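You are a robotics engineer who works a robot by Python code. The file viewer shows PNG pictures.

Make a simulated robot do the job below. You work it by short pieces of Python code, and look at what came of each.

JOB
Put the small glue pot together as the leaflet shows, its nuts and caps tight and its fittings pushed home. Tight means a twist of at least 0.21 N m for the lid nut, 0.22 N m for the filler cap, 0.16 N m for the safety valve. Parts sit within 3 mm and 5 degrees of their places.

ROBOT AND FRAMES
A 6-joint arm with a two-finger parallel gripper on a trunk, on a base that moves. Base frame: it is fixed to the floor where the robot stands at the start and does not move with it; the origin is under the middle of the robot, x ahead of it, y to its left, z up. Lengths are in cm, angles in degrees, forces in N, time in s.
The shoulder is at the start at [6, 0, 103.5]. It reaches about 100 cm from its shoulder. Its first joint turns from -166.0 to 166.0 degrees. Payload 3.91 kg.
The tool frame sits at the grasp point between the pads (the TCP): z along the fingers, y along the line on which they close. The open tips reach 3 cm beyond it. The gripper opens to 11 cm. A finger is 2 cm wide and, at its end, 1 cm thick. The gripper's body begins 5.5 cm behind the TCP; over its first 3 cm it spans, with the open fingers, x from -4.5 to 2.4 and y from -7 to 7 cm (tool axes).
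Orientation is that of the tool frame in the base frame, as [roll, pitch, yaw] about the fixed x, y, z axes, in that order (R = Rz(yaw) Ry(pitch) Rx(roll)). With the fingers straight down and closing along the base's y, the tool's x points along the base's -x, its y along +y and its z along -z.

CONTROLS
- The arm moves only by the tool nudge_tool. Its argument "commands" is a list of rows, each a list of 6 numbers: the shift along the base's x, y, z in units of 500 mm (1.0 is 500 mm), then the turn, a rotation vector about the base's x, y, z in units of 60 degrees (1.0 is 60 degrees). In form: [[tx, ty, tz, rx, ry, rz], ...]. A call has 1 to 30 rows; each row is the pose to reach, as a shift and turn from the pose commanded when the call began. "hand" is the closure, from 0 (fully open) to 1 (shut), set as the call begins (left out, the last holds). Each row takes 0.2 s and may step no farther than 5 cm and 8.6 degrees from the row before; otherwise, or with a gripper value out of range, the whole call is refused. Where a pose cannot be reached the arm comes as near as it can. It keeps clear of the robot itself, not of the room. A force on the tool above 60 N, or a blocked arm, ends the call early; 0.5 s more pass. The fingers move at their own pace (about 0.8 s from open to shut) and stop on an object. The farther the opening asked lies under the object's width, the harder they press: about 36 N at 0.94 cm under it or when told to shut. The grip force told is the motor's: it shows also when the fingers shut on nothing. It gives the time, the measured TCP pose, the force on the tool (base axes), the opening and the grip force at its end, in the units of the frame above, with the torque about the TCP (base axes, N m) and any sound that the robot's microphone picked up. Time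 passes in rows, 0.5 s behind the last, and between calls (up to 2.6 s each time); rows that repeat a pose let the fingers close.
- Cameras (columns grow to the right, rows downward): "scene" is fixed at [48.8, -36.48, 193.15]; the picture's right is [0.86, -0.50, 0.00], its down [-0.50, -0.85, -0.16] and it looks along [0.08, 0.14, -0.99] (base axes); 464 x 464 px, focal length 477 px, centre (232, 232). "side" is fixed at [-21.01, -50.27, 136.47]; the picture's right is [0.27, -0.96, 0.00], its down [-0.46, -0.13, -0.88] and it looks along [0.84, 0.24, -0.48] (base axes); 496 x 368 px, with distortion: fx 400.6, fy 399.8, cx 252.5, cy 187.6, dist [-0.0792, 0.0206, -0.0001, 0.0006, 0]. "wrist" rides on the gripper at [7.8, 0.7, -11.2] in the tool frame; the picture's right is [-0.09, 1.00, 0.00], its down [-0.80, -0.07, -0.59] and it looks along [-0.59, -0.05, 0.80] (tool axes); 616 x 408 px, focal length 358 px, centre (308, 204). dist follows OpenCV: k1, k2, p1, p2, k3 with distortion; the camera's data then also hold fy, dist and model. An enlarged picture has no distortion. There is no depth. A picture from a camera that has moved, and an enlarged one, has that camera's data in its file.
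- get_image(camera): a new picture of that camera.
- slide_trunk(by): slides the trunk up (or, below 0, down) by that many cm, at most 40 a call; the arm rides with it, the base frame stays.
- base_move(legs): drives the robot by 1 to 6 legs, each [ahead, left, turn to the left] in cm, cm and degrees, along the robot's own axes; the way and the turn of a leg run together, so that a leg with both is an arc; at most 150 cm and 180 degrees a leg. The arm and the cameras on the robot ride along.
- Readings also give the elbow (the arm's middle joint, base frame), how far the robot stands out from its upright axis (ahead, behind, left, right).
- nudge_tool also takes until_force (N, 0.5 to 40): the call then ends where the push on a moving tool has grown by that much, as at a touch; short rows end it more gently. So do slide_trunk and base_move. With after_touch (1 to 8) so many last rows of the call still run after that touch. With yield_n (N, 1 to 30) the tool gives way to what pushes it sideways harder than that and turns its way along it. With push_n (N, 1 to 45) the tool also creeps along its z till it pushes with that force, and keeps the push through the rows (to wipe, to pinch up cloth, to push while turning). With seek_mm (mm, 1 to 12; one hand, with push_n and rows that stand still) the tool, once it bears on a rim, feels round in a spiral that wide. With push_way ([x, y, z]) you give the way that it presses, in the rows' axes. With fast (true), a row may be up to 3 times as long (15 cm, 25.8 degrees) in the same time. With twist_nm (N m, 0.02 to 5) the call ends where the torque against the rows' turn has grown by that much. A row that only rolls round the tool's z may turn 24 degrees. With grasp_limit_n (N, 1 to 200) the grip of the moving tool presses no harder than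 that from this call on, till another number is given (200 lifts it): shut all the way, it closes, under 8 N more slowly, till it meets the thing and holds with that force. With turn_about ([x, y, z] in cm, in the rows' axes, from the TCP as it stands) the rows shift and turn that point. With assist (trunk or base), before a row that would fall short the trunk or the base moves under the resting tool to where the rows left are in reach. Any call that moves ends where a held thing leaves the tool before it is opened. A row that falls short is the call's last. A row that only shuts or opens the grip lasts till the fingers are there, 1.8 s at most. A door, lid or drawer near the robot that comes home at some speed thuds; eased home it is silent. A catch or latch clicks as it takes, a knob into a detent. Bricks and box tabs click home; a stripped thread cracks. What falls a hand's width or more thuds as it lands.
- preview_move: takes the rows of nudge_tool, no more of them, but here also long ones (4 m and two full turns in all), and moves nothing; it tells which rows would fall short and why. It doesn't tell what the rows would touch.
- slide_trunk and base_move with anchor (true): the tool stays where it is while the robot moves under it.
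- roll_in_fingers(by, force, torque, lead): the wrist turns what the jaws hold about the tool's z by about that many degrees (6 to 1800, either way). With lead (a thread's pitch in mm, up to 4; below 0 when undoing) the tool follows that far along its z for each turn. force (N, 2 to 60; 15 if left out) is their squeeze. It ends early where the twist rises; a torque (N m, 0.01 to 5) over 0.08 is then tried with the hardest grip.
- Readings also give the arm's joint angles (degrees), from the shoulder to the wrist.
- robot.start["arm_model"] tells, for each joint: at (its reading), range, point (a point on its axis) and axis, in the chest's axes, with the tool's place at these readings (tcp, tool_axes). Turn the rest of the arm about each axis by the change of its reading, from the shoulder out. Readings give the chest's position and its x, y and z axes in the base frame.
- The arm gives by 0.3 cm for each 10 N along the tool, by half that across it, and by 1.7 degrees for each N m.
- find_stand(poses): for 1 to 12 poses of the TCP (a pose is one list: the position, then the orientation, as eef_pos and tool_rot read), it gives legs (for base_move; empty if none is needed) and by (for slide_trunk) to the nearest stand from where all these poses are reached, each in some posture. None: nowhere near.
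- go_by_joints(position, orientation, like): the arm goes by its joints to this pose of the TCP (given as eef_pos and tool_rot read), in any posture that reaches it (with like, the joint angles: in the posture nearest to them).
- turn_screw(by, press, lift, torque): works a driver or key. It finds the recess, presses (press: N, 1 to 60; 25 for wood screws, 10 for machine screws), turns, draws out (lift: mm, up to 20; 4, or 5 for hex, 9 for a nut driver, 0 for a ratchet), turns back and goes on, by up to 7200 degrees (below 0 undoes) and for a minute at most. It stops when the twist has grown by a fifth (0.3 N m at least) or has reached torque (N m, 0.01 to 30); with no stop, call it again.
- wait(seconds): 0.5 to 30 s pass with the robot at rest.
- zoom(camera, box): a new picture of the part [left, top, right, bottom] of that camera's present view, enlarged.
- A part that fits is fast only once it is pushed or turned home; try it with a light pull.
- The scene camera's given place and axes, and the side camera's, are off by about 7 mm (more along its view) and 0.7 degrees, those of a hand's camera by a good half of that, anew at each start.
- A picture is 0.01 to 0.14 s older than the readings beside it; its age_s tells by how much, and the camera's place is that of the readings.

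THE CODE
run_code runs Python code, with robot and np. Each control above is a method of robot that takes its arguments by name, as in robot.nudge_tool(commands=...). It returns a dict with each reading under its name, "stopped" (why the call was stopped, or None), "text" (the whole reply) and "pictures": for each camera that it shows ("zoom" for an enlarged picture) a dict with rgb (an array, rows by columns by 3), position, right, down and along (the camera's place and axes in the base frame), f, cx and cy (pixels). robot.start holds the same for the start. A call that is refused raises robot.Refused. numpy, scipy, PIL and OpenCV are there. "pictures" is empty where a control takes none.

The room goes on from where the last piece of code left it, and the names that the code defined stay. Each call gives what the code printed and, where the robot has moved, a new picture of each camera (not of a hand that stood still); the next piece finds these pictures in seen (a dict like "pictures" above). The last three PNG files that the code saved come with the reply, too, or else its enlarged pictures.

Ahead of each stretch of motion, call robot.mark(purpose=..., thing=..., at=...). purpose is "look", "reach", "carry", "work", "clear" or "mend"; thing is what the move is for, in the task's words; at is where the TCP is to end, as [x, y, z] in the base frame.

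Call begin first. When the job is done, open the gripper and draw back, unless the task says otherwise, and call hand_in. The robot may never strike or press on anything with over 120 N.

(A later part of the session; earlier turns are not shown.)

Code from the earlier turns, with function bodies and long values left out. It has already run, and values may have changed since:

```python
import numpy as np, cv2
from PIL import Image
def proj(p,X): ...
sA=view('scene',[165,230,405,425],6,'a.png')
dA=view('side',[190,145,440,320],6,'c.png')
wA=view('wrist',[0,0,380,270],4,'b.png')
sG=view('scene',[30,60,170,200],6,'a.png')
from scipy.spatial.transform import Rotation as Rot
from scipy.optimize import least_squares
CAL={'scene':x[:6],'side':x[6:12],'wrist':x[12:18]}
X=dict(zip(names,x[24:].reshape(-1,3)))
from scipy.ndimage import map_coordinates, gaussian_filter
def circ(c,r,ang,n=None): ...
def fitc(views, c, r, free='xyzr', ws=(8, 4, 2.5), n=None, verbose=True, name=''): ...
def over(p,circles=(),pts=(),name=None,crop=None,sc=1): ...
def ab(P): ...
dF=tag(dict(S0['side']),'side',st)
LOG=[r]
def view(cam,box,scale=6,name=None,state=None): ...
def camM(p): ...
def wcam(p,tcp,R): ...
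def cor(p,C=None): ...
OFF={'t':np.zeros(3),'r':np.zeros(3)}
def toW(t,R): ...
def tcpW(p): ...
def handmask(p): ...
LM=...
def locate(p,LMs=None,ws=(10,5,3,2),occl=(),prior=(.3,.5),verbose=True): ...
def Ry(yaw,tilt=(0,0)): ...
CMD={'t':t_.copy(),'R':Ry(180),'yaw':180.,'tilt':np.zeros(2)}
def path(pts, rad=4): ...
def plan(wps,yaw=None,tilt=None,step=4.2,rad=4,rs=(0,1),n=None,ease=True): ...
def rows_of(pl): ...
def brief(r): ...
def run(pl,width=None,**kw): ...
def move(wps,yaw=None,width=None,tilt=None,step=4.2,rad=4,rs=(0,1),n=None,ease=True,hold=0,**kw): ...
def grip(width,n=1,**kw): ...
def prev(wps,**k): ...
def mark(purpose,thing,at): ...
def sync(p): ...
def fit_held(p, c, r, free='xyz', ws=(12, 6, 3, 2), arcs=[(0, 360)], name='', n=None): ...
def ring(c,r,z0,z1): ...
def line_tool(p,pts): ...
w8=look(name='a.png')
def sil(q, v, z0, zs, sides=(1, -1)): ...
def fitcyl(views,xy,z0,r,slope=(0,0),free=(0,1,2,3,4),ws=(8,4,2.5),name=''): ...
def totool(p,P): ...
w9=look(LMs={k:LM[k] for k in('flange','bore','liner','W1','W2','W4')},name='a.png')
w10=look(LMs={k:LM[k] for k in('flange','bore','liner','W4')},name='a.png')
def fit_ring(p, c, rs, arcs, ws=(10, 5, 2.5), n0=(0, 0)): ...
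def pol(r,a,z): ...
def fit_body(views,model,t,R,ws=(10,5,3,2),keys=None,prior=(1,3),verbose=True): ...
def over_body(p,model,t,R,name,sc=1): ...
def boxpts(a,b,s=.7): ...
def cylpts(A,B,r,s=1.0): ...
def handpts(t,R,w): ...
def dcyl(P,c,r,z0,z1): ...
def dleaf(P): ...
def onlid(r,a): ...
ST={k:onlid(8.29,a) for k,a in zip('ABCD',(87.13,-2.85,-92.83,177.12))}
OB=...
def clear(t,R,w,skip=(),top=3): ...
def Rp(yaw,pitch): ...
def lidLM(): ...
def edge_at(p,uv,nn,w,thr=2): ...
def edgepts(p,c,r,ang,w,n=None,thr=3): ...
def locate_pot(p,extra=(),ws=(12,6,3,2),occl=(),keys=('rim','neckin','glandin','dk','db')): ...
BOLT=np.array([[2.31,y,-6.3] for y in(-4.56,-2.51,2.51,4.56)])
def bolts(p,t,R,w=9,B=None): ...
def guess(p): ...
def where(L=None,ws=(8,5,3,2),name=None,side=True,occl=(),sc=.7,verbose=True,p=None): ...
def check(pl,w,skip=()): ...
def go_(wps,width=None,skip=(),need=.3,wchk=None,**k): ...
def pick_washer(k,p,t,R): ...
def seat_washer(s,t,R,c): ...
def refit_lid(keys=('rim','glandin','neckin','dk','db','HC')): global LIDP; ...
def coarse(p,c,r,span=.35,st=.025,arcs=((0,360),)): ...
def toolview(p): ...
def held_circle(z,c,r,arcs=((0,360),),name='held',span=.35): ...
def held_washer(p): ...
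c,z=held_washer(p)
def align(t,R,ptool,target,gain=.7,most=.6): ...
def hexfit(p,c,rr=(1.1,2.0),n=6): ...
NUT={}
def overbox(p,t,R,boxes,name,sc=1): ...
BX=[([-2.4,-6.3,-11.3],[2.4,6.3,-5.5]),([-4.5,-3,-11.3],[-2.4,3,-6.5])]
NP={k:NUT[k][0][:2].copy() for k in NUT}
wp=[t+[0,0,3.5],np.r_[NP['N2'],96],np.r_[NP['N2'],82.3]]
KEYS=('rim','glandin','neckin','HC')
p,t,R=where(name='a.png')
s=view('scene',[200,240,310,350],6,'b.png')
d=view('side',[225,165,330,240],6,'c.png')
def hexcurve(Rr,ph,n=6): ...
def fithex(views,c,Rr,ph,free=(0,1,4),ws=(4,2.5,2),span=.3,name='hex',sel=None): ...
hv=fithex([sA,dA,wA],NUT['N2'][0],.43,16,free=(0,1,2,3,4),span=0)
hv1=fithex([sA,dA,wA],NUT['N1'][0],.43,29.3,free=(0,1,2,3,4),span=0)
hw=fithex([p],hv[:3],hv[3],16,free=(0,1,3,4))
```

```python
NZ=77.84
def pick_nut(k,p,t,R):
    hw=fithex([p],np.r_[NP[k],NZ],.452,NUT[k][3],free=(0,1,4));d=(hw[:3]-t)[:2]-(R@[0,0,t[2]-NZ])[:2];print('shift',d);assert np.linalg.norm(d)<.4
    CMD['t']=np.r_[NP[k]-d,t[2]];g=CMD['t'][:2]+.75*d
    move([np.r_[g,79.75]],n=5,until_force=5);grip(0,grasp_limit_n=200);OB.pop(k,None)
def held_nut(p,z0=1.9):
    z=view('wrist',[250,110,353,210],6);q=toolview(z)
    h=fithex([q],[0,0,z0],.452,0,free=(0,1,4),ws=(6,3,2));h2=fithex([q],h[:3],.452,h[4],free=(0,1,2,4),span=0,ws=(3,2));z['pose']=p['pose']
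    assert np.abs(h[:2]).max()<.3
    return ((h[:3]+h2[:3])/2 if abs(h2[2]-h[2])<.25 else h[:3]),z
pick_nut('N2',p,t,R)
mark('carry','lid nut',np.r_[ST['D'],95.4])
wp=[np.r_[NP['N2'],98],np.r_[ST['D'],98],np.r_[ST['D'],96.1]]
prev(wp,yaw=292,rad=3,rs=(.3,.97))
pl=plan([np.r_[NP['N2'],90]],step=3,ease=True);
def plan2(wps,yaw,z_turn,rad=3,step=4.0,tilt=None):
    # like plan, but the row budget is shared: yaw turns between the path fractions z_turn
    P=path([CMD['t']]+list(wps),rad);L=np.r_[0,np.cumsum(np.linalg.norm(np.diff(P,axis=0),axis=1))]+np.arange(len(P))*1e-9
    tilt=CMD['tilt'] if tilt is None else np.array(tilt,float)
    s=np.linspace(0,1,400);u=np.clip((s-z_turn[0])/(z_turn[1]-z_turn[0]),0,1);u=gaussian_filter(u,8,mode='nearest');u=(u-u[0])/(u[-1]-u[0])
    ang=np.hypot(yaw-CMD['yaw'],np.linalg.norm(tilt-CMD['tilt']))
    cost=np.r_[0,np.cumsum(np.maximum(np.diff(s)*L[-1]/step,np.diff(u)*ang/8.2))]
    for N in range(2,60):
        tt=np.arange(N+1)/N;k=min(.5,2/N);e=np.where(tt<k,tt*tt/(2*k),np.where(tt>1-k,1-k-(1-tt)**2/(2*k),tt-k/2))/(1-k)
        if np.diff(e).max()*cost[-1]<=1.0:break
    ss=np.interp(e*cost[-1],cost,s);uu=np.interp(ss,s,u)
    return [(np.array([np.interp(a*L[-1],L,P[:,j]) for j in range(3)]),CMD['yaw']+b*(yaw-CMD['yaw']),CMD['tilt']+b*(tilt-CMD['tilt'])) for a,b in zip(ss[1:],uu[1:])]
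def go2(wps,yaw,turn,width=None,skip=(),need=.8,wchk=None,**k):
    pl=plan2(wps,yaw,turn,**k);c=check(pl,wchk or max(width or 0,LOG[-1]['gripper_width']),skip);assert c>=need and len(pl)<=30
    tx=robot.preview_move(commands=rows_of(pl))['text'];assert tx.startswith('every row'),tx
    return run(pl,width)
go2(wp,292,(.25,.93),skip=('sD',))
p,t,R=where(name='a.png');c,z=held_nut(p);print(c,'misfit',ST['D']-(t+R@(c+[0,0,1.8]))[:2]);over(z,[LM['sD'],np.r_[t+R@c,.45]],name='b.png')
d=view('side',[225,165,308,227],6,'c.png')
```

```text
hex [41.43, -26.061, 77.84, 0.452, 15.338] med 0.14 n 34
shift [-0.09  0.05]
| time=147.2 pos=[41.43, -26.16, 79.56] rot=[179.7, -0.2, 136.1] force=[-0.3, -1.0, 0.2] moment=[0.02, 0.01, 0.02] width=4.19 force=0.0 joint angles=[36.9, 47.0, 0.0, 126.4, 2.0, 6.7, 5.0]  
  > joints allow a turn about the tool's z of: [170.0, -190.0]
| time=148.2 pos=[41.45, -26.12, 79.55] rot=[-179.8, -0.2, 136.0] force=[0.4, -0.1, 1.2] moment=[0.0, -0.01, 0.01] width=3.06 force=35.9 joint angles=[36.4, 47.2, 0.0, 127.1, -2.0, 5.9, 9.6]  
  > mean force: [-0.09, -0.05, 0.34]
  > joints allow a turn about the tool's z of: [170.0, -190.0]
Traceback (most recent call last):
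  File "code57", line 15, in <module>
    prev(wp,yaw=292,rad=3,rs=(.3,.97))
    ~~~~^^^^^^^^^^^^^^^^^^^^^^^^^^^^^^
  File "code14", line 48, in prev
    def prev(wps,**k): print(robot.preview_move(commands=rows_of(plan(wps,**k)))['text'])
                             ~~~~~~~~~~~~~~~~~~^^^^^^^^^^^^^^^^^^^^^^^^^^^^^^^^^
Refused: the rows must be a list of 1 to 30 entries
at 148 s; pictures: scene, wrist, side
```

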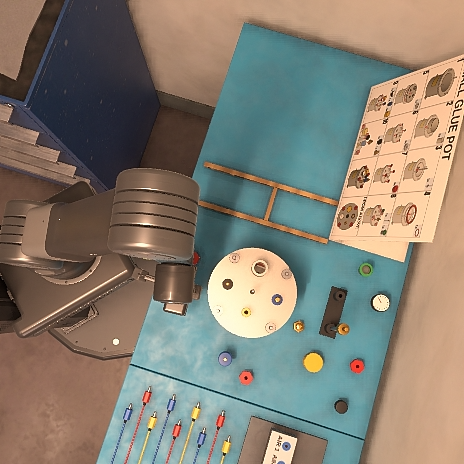

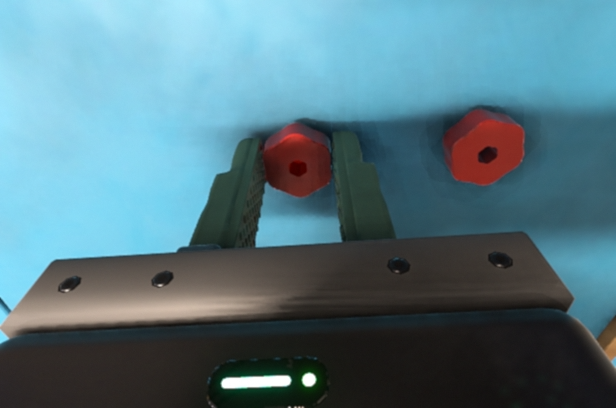

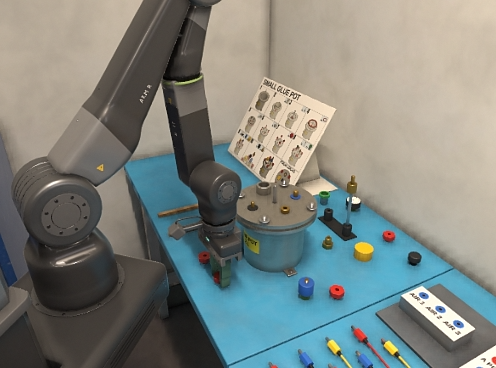

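```python
def plan2(wps,yaw,z_turn,rad=3,step=4.0,tilt=None):
    P=path([CMD['t']]+list(wps),rad);L=np.r_[0,np.cumsum(np.linalg.norm(np.diff(P,axis=0),axis=1))]+np.arange(len(P))*1e-9
    tilt=CMD['tilt'] if tilt is None else np.array(tilt,float)
    s=np.linspace(0,1,400);u=np.clip((s-z_turn[0])/(z_turn[1]-z_turn[0]),0,1);u=gaussian_filter(u,8,mode='nearest');u=(u-u[0])/(u[-1]-u[0])
    ang=np.hypot(yaw-CMD['yaw'],np.linalg.norm(tilt-CMD['tilt']))
    cost=np.r_[0,np.cumsum(np.maximum(np.diff(s)*L[-1]/step,np.diff(u)*ang/8.3))]
    for N in range(2,60):
        tt=np.arange(N+1)/N;k=min(.5,2/N);e=np.where(tt<k,tt*tt/(2*k),np.where(tt>1-k,1-k-(1-tt)**2/(2*k),tt-k/2))/(1-k)
        if np.diff(e).max()*cost[-1]<=1.0:break
    ss=np.interp(e*cost[-1],cost,s);uu=np.interp(ss,s,u)
    return [(np.array([np.interp(a*L[-1],L,P[:,j]) for j in range(3)]),CMD['yaw']+b*(yaw-CMD['yaw']),CMD['tilt']+b*(tilt-CMD['tilt'])) for a,b in zip(ss[1:],uu[1:])]
def go2(wps,yaw,turn,width=None,skip=(),need=.8,wchk=None,**k):
    pl=plan2(wps,yaw,turn,**k);c=check(pl,wchk or max(width or 0,LOG[-1]['gripper_width']),skip);assert c>=need and len(pl)<=30
    tx=robot.preview_move(commands=rows_of(pl))['text'];assert tx.startswith('every row'),tx
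    return run(pl,width)
go2(wp,292,(.3,.93),skip=('sD',))
p,t,R=where(name='a.png');c,z=held_nut(p);print(c,'misfit',ST['D']-(t+R@(c+[0,0,1.8]))[:2]);over(z,[LM['sD'],np.r_[t+R@c,.45]],name='b.png')
d=view('side',[225,165,308,227],6,'c.png')
```

```text
clearance [((1.4, 'body', 'flange'), 0), ((1.4, 'body', 'flange'), 1), ((2.8, 'finger', 'flange'), 23)] rows 24
| time=153.4 pos=[46.23, -34.61, 95.84] rot=[179.9, 0.3, -67.9] force=[-0.9, 0.0, -0.7] moment=[0.02, 0.02, 0.03] width=3.06 force=36.1 joint angles=[42.6, 25.1, 0.0, 107.7, -0.1, 47.4, -154.7]  
  > joints allow a turn about the tool's z of: [320.0, -10.0]
rim:0.4(25) neckin:0.7(6) bolts None
tcpW [ 46.37 -34.47  95.97] -guess [ 0.03 -0.12 -0.08 -0.01  0.   -0.01] W-cmd [ 0.13 -0.04 -0.13] rot [0.23 0.21 0.09]
hex [-0.084, -0.008, 1.9, 0.452, 4.904] med 0.38 n 25
hex [0.086, 0.014, 1.614, 0.452, 0.106] med 0.23 n 36
[-0.08 -0.01  1.9 ] misfit [-0.1  -0.05]
at 153 s; pictures: scene, wrist, side, a.png, b.png, c.png
```

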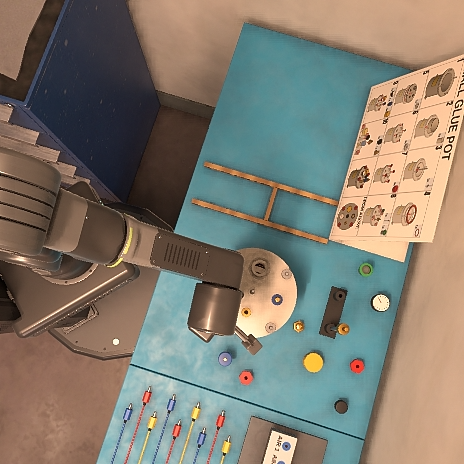

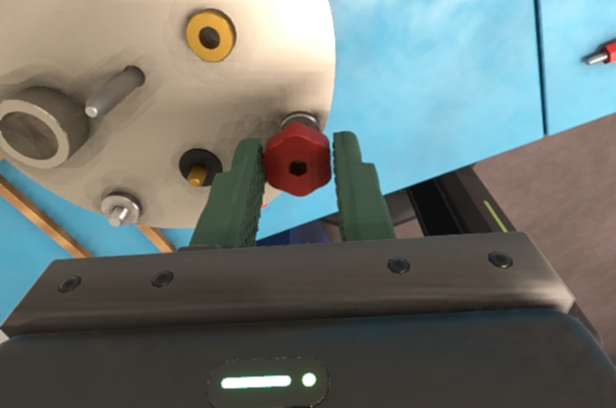

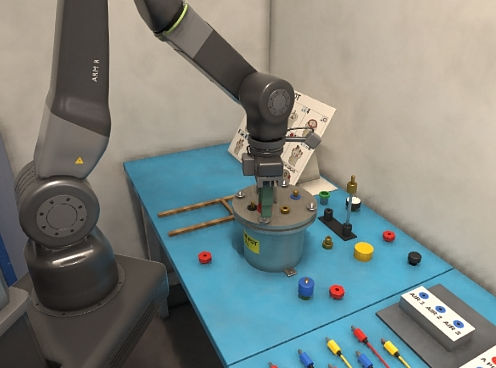

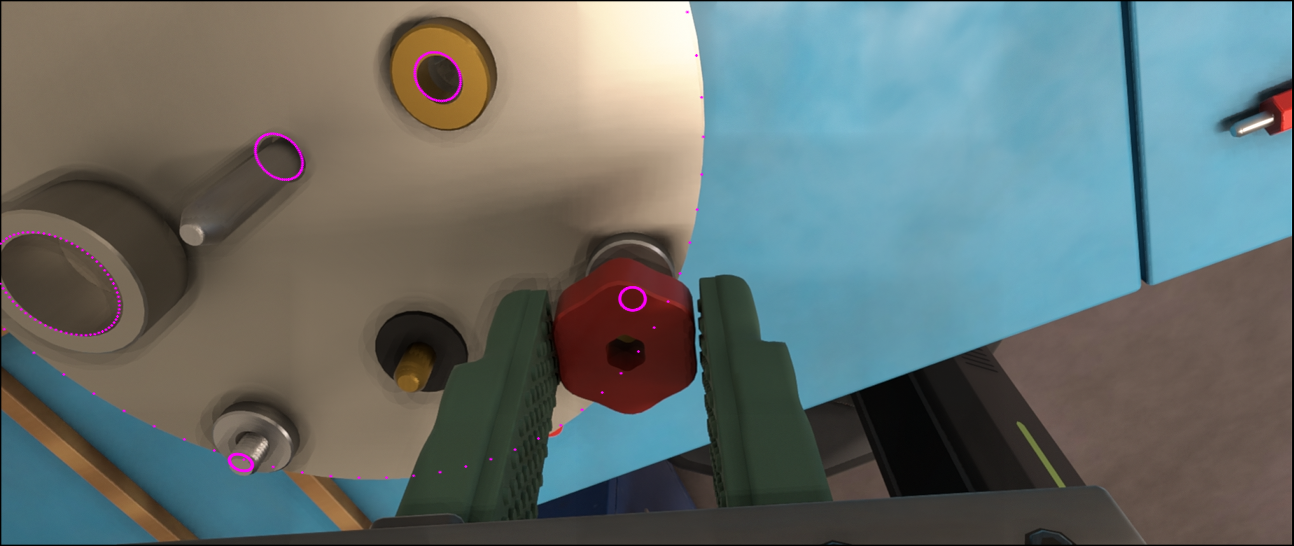

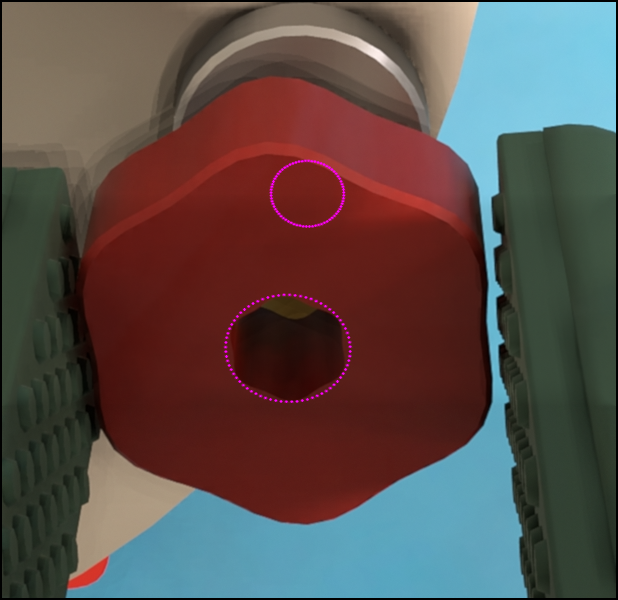

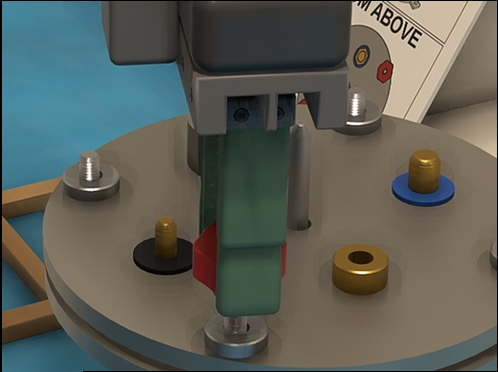

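```python
def smooth(p):
    if 'sm' not in p: p['sm']=gaussian_filter(p['rgb'].astype(np.float32),(1,1,0))
    return p['sm']
def coarse_pose(p,L,t0,R0,m,span=.24,st=.04):
    q=wcam(p,t0,R0);sm=gaussian_filter(p['rgb'].astype(np.float32),(1.5,1.5,0));gx=np.gradient(sm,axis=1);gy=np.gradient(sm,axis=0);Ps=[];Ns=[];h,w=m.shape
    for n,v in L.items():
        if (v[:3]-q['position'])@q['along']<5: continue
        a=np.linspace(0,2*np.pi,int(np.clip(v[3]*20,24,100)),endpoint=False);P=circ(v[:3],v[3],a);uv=proj(q,P);d=proj(q,circ(v[:3],v[3],a+1e-3))-uv;d/=np.linalg.norm(d,axis=1)[:,None]
        ok=(uv[:,0]>20)&(uv[:,0]<w-20)&(uv[:,1]>20)&(uv[:,1]<h-20);ok[ok]=m[uv[ok,1].astype(int),uv[ok,0].astype(int)]==0;Ps.append(P[ok]);Ns.append(np.c_[d[ok,1],-d[ok,0]])
    P=np.vstack(Ps);N=np.vstack(Ns)
    if len(P)<15: return np.zeros(3)
    d=np.arange(-span,span+1e-6,st);D=np.array([[x,y,z] for x in d for y in d for z in d])
    uv=proj(q,(P[None]-D[:,None]).reshape(-1,3)).reshape(len(D),-1,2);i=uv[...,1].astype(int).clip(0,h-1);j=uv[...,0].astype(int).clip(0,w-1)
    g=np.linalg.norm(gx[i,j]*N[None,:,0,None]+gy[i,j]*N[None,:,1,None],axis=-1)
    sc=np.sqrt(g).mean(1);sc=sc/sc.max()-.02*(np.linalg.norm(D,axis=1)/.15)**2;return D[sc.argmax()]
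def where(L=None,ws=(5,3,2),name=None,side=True,occl=(),sc=.7,verbose=True,p=None):
    p=p or view('wrist',[0,0,616,260],3);t0,R0=guess(p);x=np.zeros(6)
    if L is None: L={k:v for k,v in lidLM().items() if k in KEYS};L.update(LM)
    pose=lambda x:(t0+x[:3],Rot.from_rotvec(np.radians(x[3:])).as_matrix()@R0)
    Bo=[];qd=None
    if side:
        u=proj(cor(dF),t0+R0@[2.3,0,-6.3])
        if 0<u[0]<496 and 0<u[1]<368 and (CAL is not None) and (cor(dF)['position']-t0)@R0[:,0]>30:
            d=view('side',[u[0]-41,u[1]-30,u[0]+41,u[1]+31],6);Bo=bolts(d,t0,R0);qd=cor(d)
            if Bo:
                e=np.array([uv-proj(qd,t0+R0@BOLT[i]) for i,uv in Bo]);k=np.linalg.norm(e-np.median(e,0),axis=1)<1.2;Bo=[b for b,kk in zip(Bo,k) if kk]
                if len(Bo)<3:Bo=[]
    m=handmask(p);q0=wcam(p,t0,R0)
    for P in occl: cv2.fillConvexPoly(m,cv2.convexHull(proj(q0,P@R0.T+t0).astype(np.int32)),1)
    P=e_=nn=None
    def f(x):
        t,R=pose(x);r=[x[:3]/.06,x[3:]/.035]+[(proj(qd,t+R@BOLT[i])-uv)*1.0 for i,uv in Bo]
        if P is not None:
            z=((proj(wcam({'f':p['f'],'cx':p['cx'],'cy':p['cy']},t,R),P)-e_)*nn).sum(1);r=[np.sign(z)*fs*np.sqrt(np.log1p((z/fs)**2))]+r
        return np.concatenate(r)
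    x[:3]=coarse_pose(p,L,t0,R0,m);E=[]
    for w in ws:
        q=wcam(p,*pose(x));p['pose']=(q['position'],camM(q));E=[];fs=max(.7,w/4)
        for n,v in L.items():
            if (v[:3]-q['position'])@q['along']<5: continue
            e,n_,a=edgepts(p,v[:3],v[3],np.linspace(0,2*np.pi,int(np.clip(v[3]*25,24,150)),endpoint=False),w)
            if len(e):
                ok=m[e[:,1].astype(int),e[:,0].astype(int)]==0
                if ok.sum()>5:E.append((n,circ(v[:3],v[3],a[ok]),e[ok],n_[ok]))
        if E: P,e_,nn=(np.vstack([e[j] for e in E]) for j in(1,2,3))
        x=least_squares(f,x).x
    t,R=pose(x);q=wcam(p,t,R);p['pose']=(q['position'],camM(q))
    if verbose:
        print(' '.join('%s:%.1f(%d)'%(e[0],np.median(np.abs(((proj(q,e[1])-e[2])*e[3]).sum(1))),len(e[1])) for e in E),'bolts',np.mean([uv-proj(qd,t+R@BOLT[i]) for i,uv in Bo],0) if Bo else None)
        print('tcpW',t,'-guess',x,'W-cmd',t-CMD['t'],'rot',Rot.from_matrix(R@CMD['R'].T).as_rotvec(degrees=True))
    if name: over(p,L.values(),name=name,sc=sc)
    return p,t,R
# table landmarks that are still there
LM['regtop']=fitc([sA,w8,w9,w10],X['reg'],.3,free='xyzr',ws=(3,2),name='reg stud top')
s,d=refit_lid()
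NOC=[ring([0,0],1.7,1.6,3.7)]
p,t,R=where(name='a.png',occl=NOC,p=p);z['pose']=p['pose']
c=np.array([-.01,0,1.78]);print('misfit',ST['D']-(t+R@(c+[0,0,1.8]))[:2])
wd=fitc([s],np.r_[ST['D'],90.9],1.04,free='xy',ws=(4,2),name='washer D?')
over(z,[LM['sD'],np.r_[ST['D'],90.9,1.0]],name='b.png');
```

```text
reg stud top [41.995, -44.605, 80.998, 0.301] med 0.17 inl 0.94 n 443
body [ 54.61 -34.75  90.31] rot [-0.08 -0.09 -0.09] med 0.21 inl 0.96 n 411
rim:1.4(24) HC:0.1(17) neckin:0.2(26) glandin:0.3(24) bolts None
tcpW [ 46.41 -34.53  96.05] -guess [ 0.07 -0.19  0.   -0.03  0.   -0.01] W-cmd [ 0.17 -0.11 -0.05] rot [0.21 0.21 0.09]
misfit [-0.15  0.09]
washer D? [46.153, -34.516, 90.9, 1.04] med 0.23 inl 0.82 n 11
at 153 s; pictures: a.png, b.png
```

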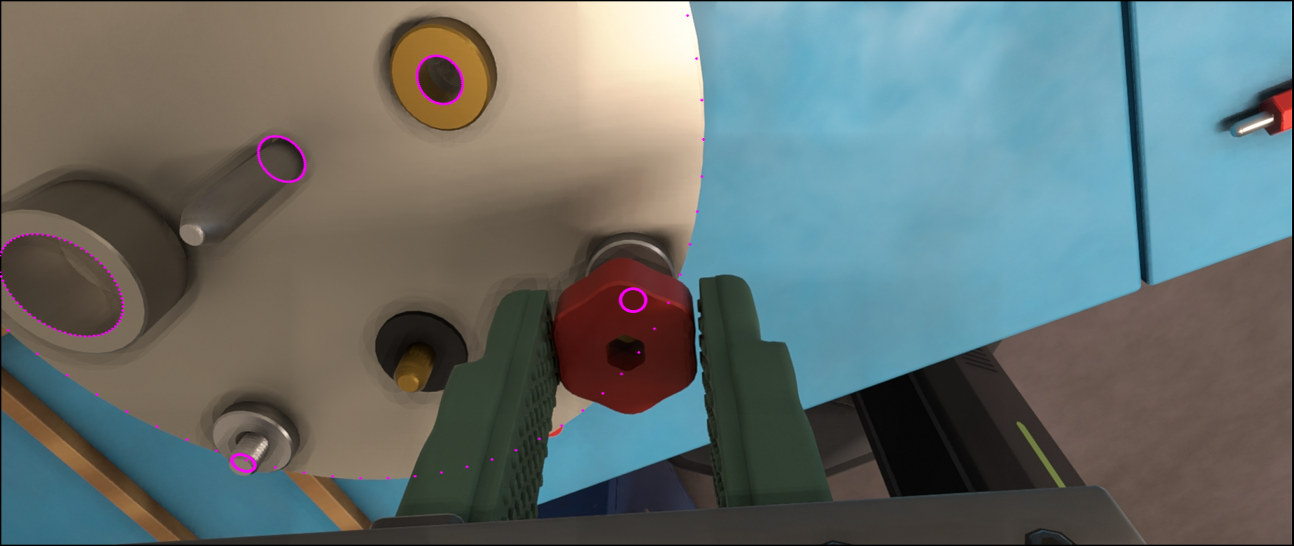

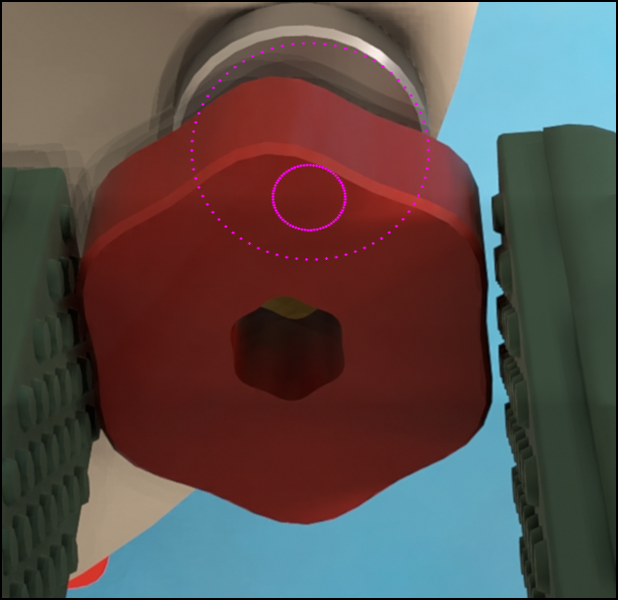

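```python
L={k:v for k,v in lidLM().items() if k in KEYS};L['sA']=LM['sA']
p2=dict(p);locate(p2,L,ws=(4,3,2),occl=[NOC[0]@R.T+t],prior=(.3,.5));t2,R2=tcpW(p2)
print('misfit',ST['D']-(t2+R2@(c+[0,0,1.8]))[:2])
d=view('side',[225,150,308,235],6)
for (tt,RR,n) in((t,R,'a.png'),(t2,R2,'b.png')):
    overbox(d,tt,RR,[([-1,1.53,0],[1,2.45,3]),([-2.31,-5.9,-7],[2.31,5.9,-5.5])],n,2)
```

```text
rim:0.1(37) HC:0.5(17) neckin:0.2(27) glandin:0.5(24)
tcpW [ 46.39 -34.51  96.06] W-read [0.16 0.1  0.22] rot [-0.46 -0.1  -0.05]
misfit [-0.14  0.09]
at 153 s; pictures: a.png, b.png
```

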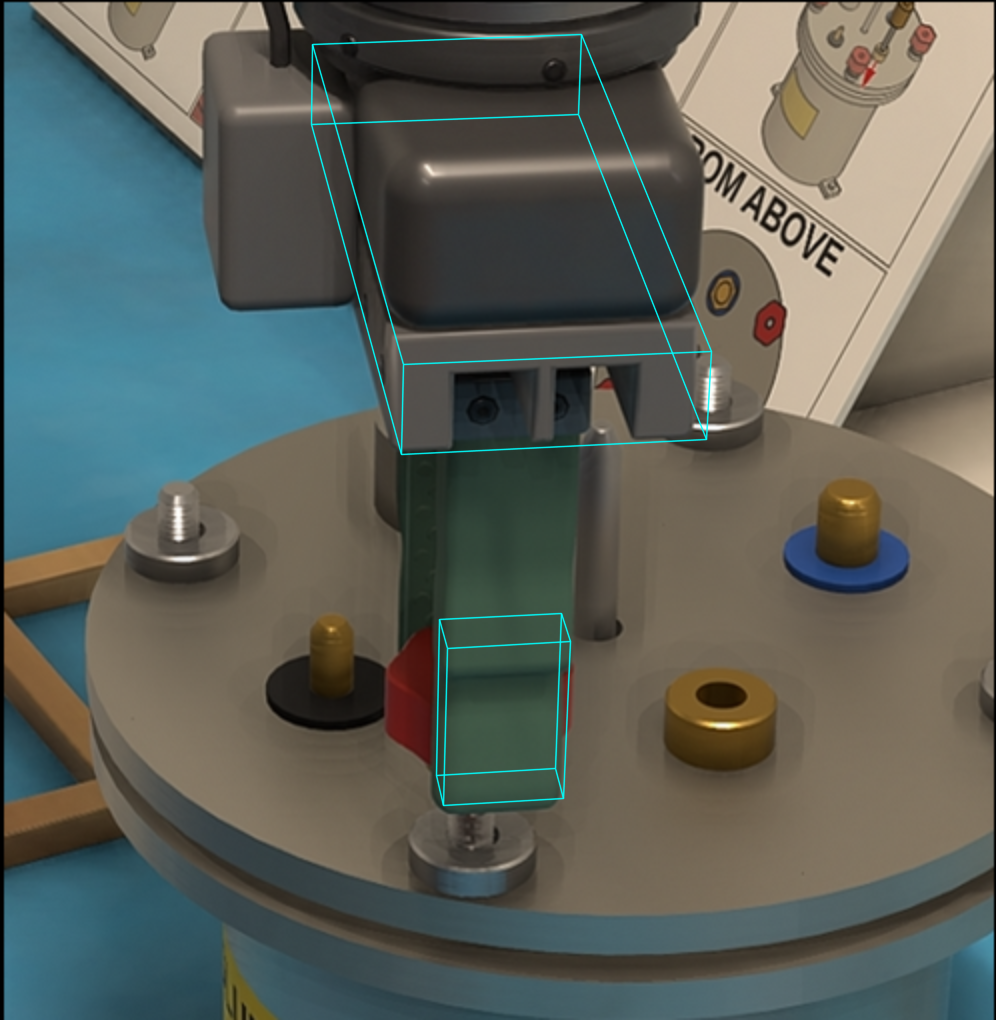

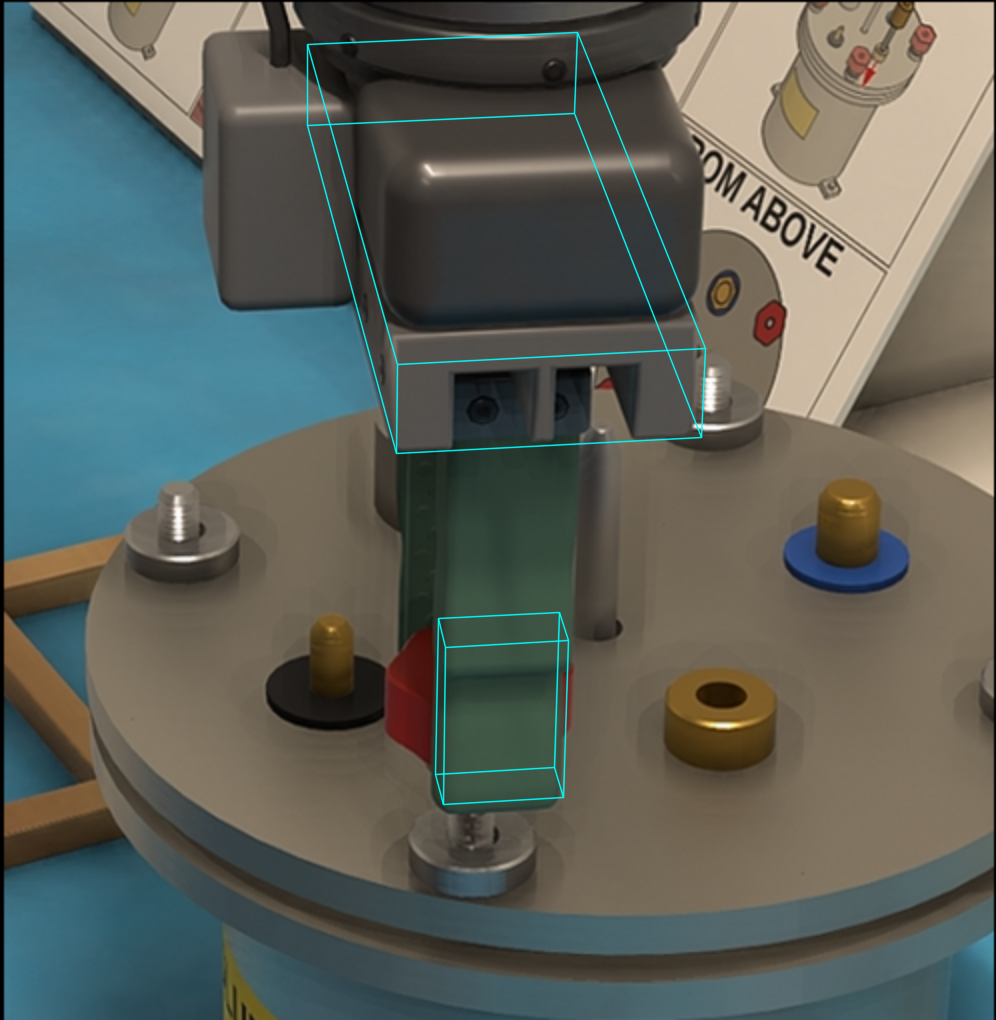

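```python
def where2(name=None,occl=(),L=None,p=None,verbose=True):
    p,t,R=where(name=None,occl=occl,L=L,p=p,verbose=False)
    if L is None: L={k:v for k,v in lidLM().items() if k in KEYS};L.update(LM)
    t0=t.copy();locate(p,L,ws=(3,2),occl=[P@R.T+t for P in occl],prior=(.1,.15),verbose=verbose);t,R=tcpW(p)
    print('tcpW',t,'vs stiff',t-t0,'W-cmd',t-CMD['t'])
    if name: over(p,L.values(),name=name,sc=.7)
    return p,t,R
CMD['t']=t2.copy();g=t2[:2]+.75*np.array([-.135,.06])
move([np.r_[g,95.75],np.r_[g,94.3]],n=8,rad=.1,ease=False,until_force=3)
p,t,R=where2(name='a.png',occl=NOC);print('nut bottom',t+R@(c+[0,0,1.8]),ST['D'])
d=view('side',[225,165,308,227],6,'c.png')
```

```text
| time=155.2 pos=[45.99, -34.44, 94.87] rot=[-180.0, 0.2, -67.9] force=[2.1, 1.5, -0.9] moment=[-0.04, -0.03, -0.02] width=3.06 force=36.0 joint angles=[42.8, 26.2, 0.0, 108.5, 0.0, 45.3, -154.8] STOP: stopped in row 7: the force on the tool changed by as much as was asked; the commanded pose now lies on the row's line, as far along as the tool got
  > joints allow a turn about the tool's z of: [320.0, -10.0]
  > stopped in row 7: the force on the tool changed by as much as was asked; the commanded pose now lies on the row's line, as far along as the tool got
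rim:0.2(34) HC:0.4(18) neckin:0.1(18) glandin:0.5(24)
tcpW [ 46.26 -34.45  95.01] W-read [ 0.27 -0.01  0.14] rot [-0.46 -0.08 -0.09]
tcpW [ 46.26 -34.45  95.01] vs stiff [-0.02  0.    0.08] W-cmd [ 0.14 -0.16  0.02]
nut bottom [ 46.26 -34.45  91.43] [ 46.24 -34.42]
at 155 s; pictures: scene, wrist, side, a.png, c.png
```

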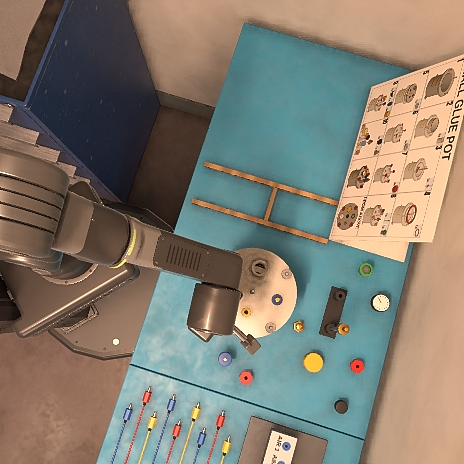

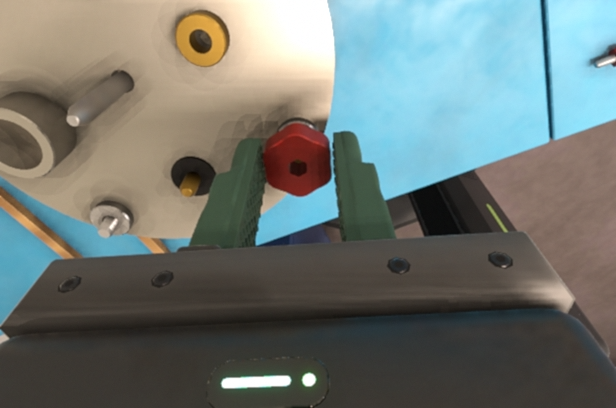

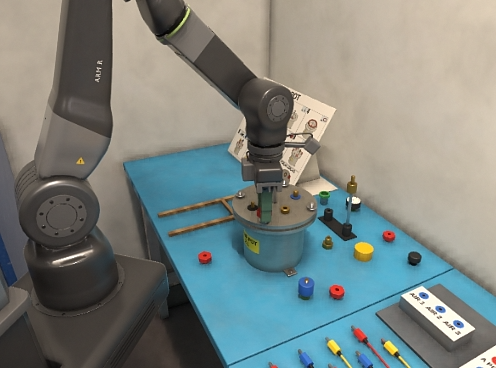

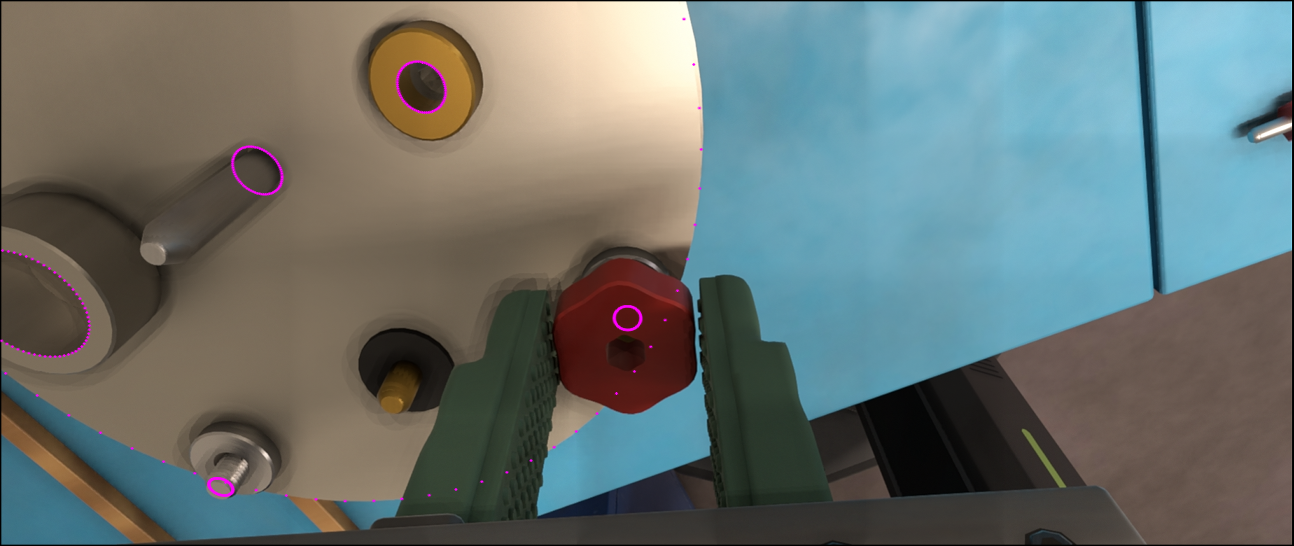

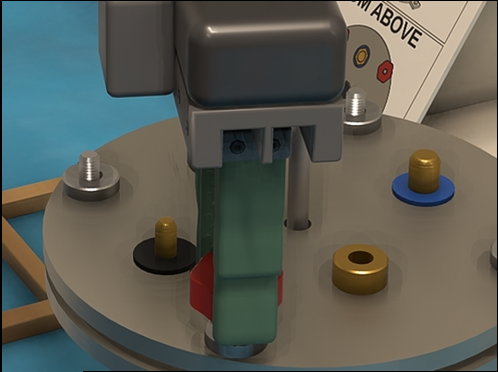

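```python
def roll(by,per=22,dz=0,width=None,ease=True,hold=0,shift=(0,0),**kw):
    # by>0: clockwise seen from above
    N=max(1,int(np.ceil(abs(by)/per)))+(1 if ease and abs(by)>per else 0)
    if ease and N>2:
        wts=np.r_[.5,np.ones(N-2),.5];s=np.cumsum(wts)/wts.sum()
    else: s=np.arange(1,N+1)/N
    rows=[[shift[0]*u/50,shift[1]*u/50,dz*u/50,0,0,-by*u/60] for u in s];rows+=[rows[-1]]*hold
    if width is not None: kw['hand']=float(np.clip(1-width/11,0,1))
    j0=LOG[-1]['joint angles'][6]
    r=robot.nudge_tool(commands=[list(map(float,x)) for x in rows],**kw);LOG.append(r);brief(r)
    done=by if not r['stopped'] else r['joint angles'][6]-j0
    CMD['yaw']-=done;CMD['R']=Rot.from_euler('z',-done,degrees=True).as_matrix()@CMD['R']
    if r['stopped'] or 'push_n' in kw: CMD['t']=np.array(r['eef_pos'])+OFF['t'];CMD['lost']=True
    else: CMD['t']=CMD['t']+[shift[0],shift[1],dz]
    return r
mark('work','lid nut',np.r_[ST['D'],94.5])
CMD['t']=t.copy();CMD.pop('lost',None)
r=roll(300,push_n=3,twist_nm=.15)
p,t,R=where2(name='a.png',occl=NOC);c1,z=held_nut(p,1.78);print('nut bottom',t+R@(c+[0,0,1.8]),ST['D'])
d=view('side',[225,165,308,227],6,'c.png')
```

```text
| time=158.8 pos=[46.02, -34.5, 94.77] rot=[-180.0, 0.2, -7.8] force=[0.3, -1.4, 0.7] moment=[-0.04, 0.0, 0.0] width=3.06 force=35.7 joint angles=[42.7, 26.3, 0.0, 108.6, -0.1, 45.0, 145.3]  
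  > joints allow a turn about the tool's z of: [20.0, -310.0]
rim:0.2(46) glandin:0.4(19) regtop:0.2(24)
tcpW [ 46.28 -34.43  94.88] W-read [0.26 0.07 0.11] rot [-0.14 -0.32 -0.07]
tcpW [ 46.28 -34.43  94.88] vs stiff [-0.01  0.02  0.01] W-cmd [ 0.13 -0.08 -0.01]
hex [-0.0, 0.0, 1.78, 0.452, -0.0] med 0.68 n 30
hex [0.063, 0.011, 1.658, 0.452, 0.124] med 0.22 n 36
nut bottom [ 46.28 -34.43  91.3 ] [ 46.24 -34.42]
at 159 s; pictures: scene, wrist, side, a.png, c.png
```

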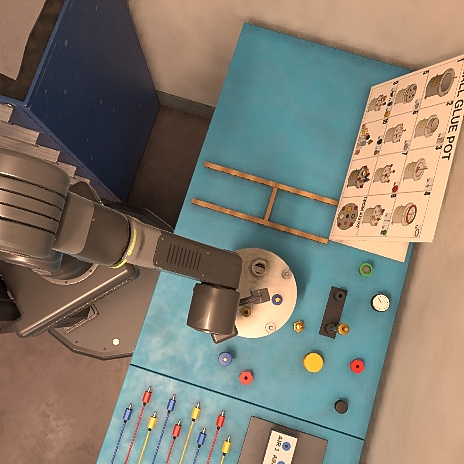

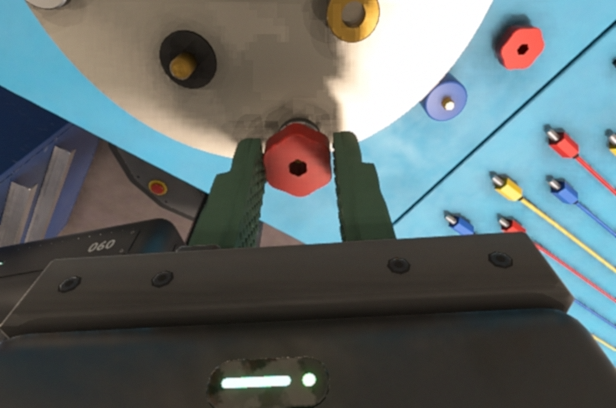

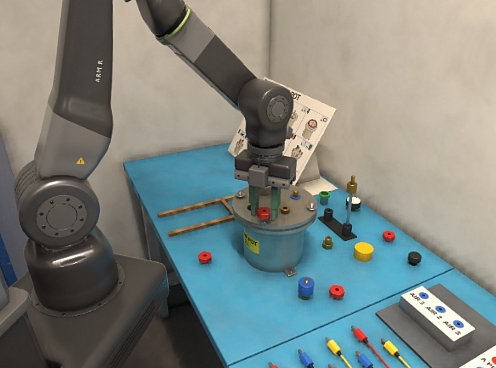

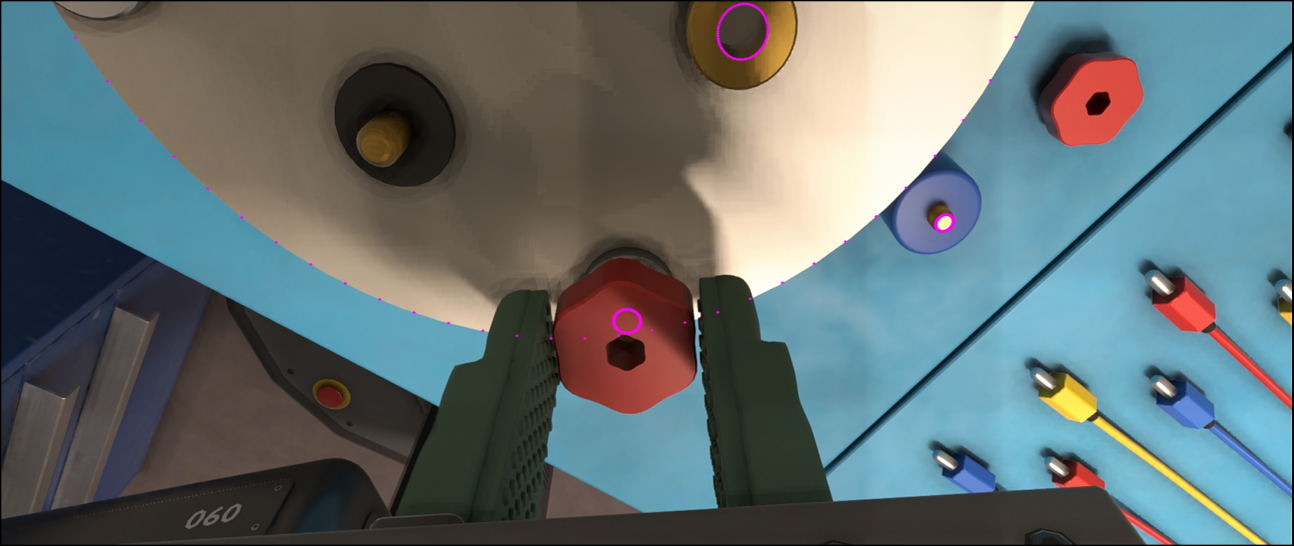

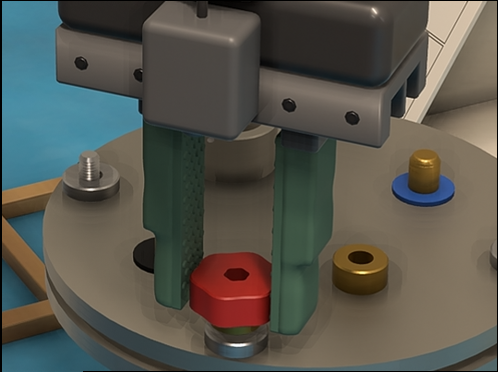

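```python
def nut_z(s,z0,ph,name=None):
    u=proj(cor(dF),np.r_[ST[s],z0]);d=view('side',[u[0]-41,u[1]-30,u[0]+41,u[1]+31],6);q=cor(d);sm=smooth(d)
    zs=np.arange(z0-.4,z0+.4,.01);best=[]
    for zz in zs:
        def S(r):
            uv=proj(q,hexcurve(r,ph)[0]+np.r_[ST[s],zz]);return map_coordinates(sm[...,0],[uv[:,1]-.5,uv[:,0]-.5],order=1)
        best.append((S(.55)-S(.36)).mean())
    zz=zs[int(np.argmax(best))];print('nut top z %.2f (score %.0f)'%(zz,max(best)))
    if name: over(d,[np.r_[ST[s],zz,.452]],name=name,sc=1.5)
    return zz
z1=nut_z('D',93.1,CMD['yaw'])
CMD['t']=t.copy();CMD.pop('lost',None)
def stroke(by=300,back=300,wopen=3.9,**kw):
    grip(wopen);roll(-back,per=24);grip(0);return roll(by,per=22,**kw)
r=stroke(push_n=3,twist_nm=.15)
z2=nut_z('D',93.0,CMD['yaw'],'a.png')
```

```text
nut top z 93.01 (score 65)
| time=159.7 pos=[46.01, -34.52, 94.64] rot=[-180.0, 0.2, -7.8] force=[-0.2, -0.1, 0.4] moment=[0.0, -0.01, -0.03] width=3.87 force=0.1 joint angles=[42.7, 26.5, 0.0, 108.6, -0.1, 44.9, 145.2]  
  > mean force: [0.09, -1.3, 0.7]
  > joints allow a turn about the tool's z of: [20.0, -310.0]
| time=162.8 pos=[46.1, -34.46, 94.68] rot=[179.8, 0.0, -67.9] force=[-0.2, -0.9, 0.2] moment=[-0.02, 0.01, -0.01] width=3.87 force=0.2 joint angles=[42.5, 26.4, 0.0, 108.7, -0.3, 44.9, -154.4]  
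  > joints allow a turn about the tool's z of: [320.0, -10.0]
| time=163.6 pos=[46.07, -34.49, 94.63] rot=[179.8, 0.0, -68.0] force=[0.2, -0.2, -0.4] moment=[-0.04, -0.04, 0.01] width=3.1 force=35.7 joint angles=[42.6, 26.5, 0.0, 108.7, -0.2, 44.9, -154.5]  
  > mean force: [0.39, 0.43, 0.31]
  > joints allow a turn about the tool's z of: [320.0, -10.0]
| time=167.2 pos=[45.92, -34.41, 94.41] rot=[179.9, 0.1, -8.1] force=[-1.7, -0.6, 4.1] moment=[-0.03, 0.01, 0.03] width=3.1 force=36.0 joint angles=[42.6, 26.6, 0.0, 108.8, -0.3, 44.5, 145.7]  
  > joints allow a turn about the tool's z of: [20.0, -310.0]
nut top z 92.91 (score 65)
at 167 s; pictures: scene, wrist, side, a.png
```

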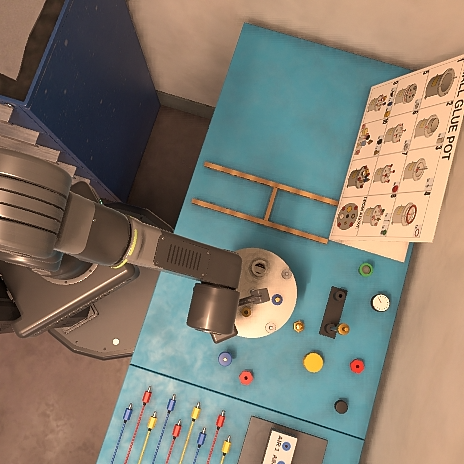

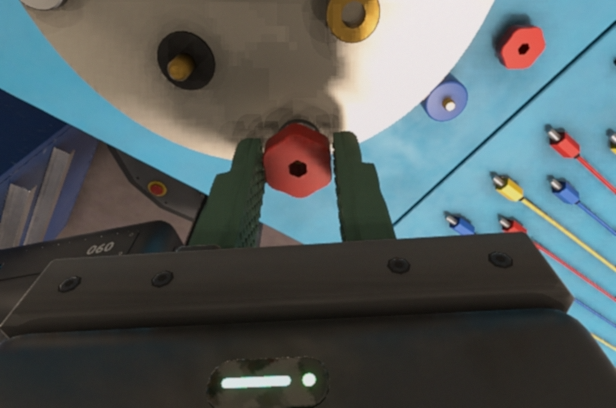

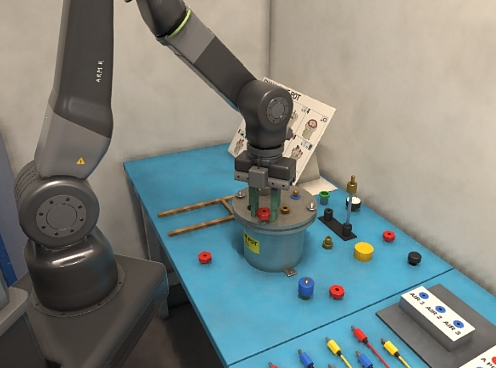

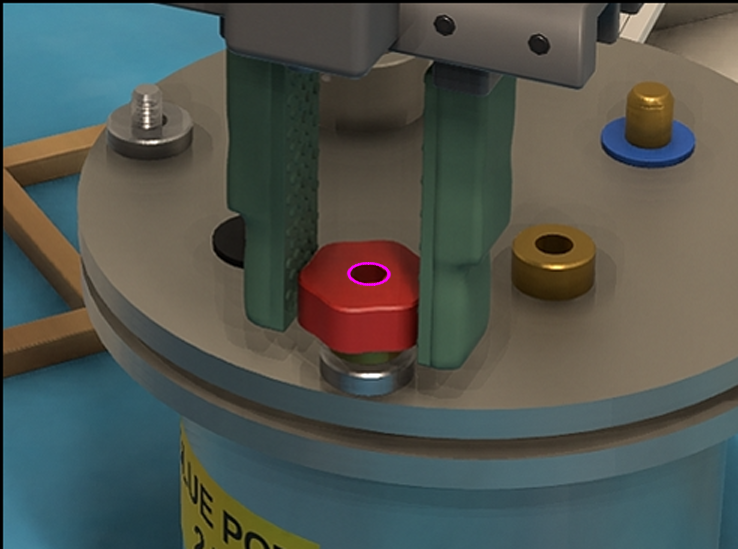

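```python
def stroke(by=300,back=300,wopen=3.9,dz=.1,**kw):
    grip(wopen);roll(-back,per=24,dz=dz);grip(0);return roll(by,per=22,**kw)
r=stroke(push_n=3,twist_nm=.12)
z3=nut_z('D',92.8,CMD['yaw'])
if not r['stopped']:
    grip(3.9);roll(-300,per=24,dz=.1)
    r=robot.roll_in_fingers(by=720,lead=1.25,torque=.3);LOG.append(r);print(r['text'])
d=view('side',[225,165,308,227],6,'a.png')
```

```text
| time=168.8 pos=[45.97, -34.43, 94.4] rot=[179.8, 0.1, -8.4] force=[-0.6, 0.4, -0.1] moment=[-0.02, 0.02, -0.01] width=3.9 force=0.0 joint angles=[42.6, 26.6, 0.0, 108.8, -0.3, 44.6, 145.9]  
  > mean force: [-0.7, -0.49, 1.19]
  > joints allow a turn about the tool's z of: [20.0, -310.0]
| time=172.0 pos=[46.18, -34.47, 94.59] rot=[-179.9, 0.1, -67.7] force=[0.0, -0.3, -0.8] moment=[0.0, 0.0, 0.0] width=3.9 force=0.1 joint angles=[42.7, 26.6, 0.0, 108.6, 0.1, 44.8, -155.0]  
  > joints allow a turn about the tool's z of: [320.0, -10.0]
| time=172.8 pos=[46.03, -34.52, 94.73] rot=[-180.0, 0.2, -67.7] force=[-1.9, 0.2, 0.1] moment=[-0.01, 0.06, 0.03] width=3.08 force=35.6 joint angles=[42.7, 26.5, 0.0, 108.6, 0.0, 45.1, -154.9]  
  > mean force: [-0.69, -0.32, 0.23]
  > joints allow a turn about the tool's z of: [320.0, -10.0]
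| time=176.4 pos=[45.99, -34.58, 94.46] rot=[180.0, 0.0, -8.2] force=[-3.8, -3.3, 1.3] moment=[-0.05, 0.02, 0.03] width=3.08 force=35.9 joint angles=[42.7, 26.6, 0.0, 108.8, -0.1, 44.6, 145.7]  
  > joints allow a turn about the tool's z of: [20.0, -310.0]
nut top z 92.80 (score 64)
| time=178.0 pos=[46.03, -34.62, 94.46] rot=[-180.0, 0.1, -8.7] force=[0.5, -0.1, -0.6] moment=[-0.02, 0.02, 0.0] width=3.87 force=0.1 joint angles=[42.8, 26.7, 0.0, 108.7, 0.0, 44.7, 146.0]  
  > mean force: [-0.67, -0.33, 0.74]
  > joints allow a turn about the tool's z of: [20.0, -310.0]
| time=181.5 pos=[46.07, -34.54, 94.59] rot=[-179.9, 0.0, -67.8] force=[0.1, -0.2, 0.0] moment=[-0.02, -0.02, -0.02] width=3.87 force=0.2 joint angles=[42.8, 26.5, 0.0, 108.8, 0.1, 44.5, -155.0]  
  > joints allow a turn about the tool's z of: [320.0, -10.0]
time: 198.3
eef_pos: [46.06, -34.52, 94.55]
tool_rot: [179.8, -0.4, 128.4]
ft_force: [0.2, 0.3, 0.5]
mean force: [-0.42, 0.52, 0.22]
moment: [0.01, -0.02, 0.0]
gripper_width: 4.86
grasp_force: 0.0
joint angles: [42.9, 26.7, 0.0, 108.5, 0.3, 45.0, 8.5]
elbow: [34.8, -15.26, 143.82]
trunk travel left (down, up): [-45.0, 9.0]
robot x, y, heading: [17.48, -5.0, 0.0]
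stands out: [38.9, 28.0, 28.0, 35.1]
chest position: [17.57, -4.82, 103.47]
chest axes: [[1.0, 0.0, -0.0003], [0.0, 1.0, 0.0009], [0.0003, -0.0009, 1.0]]
fingers rolled: 221.0
strokes: 3
stopped: the twist at the wrist rose to the torque asked for
at 198 s; pictures: scene, wrist, side, a.png
```

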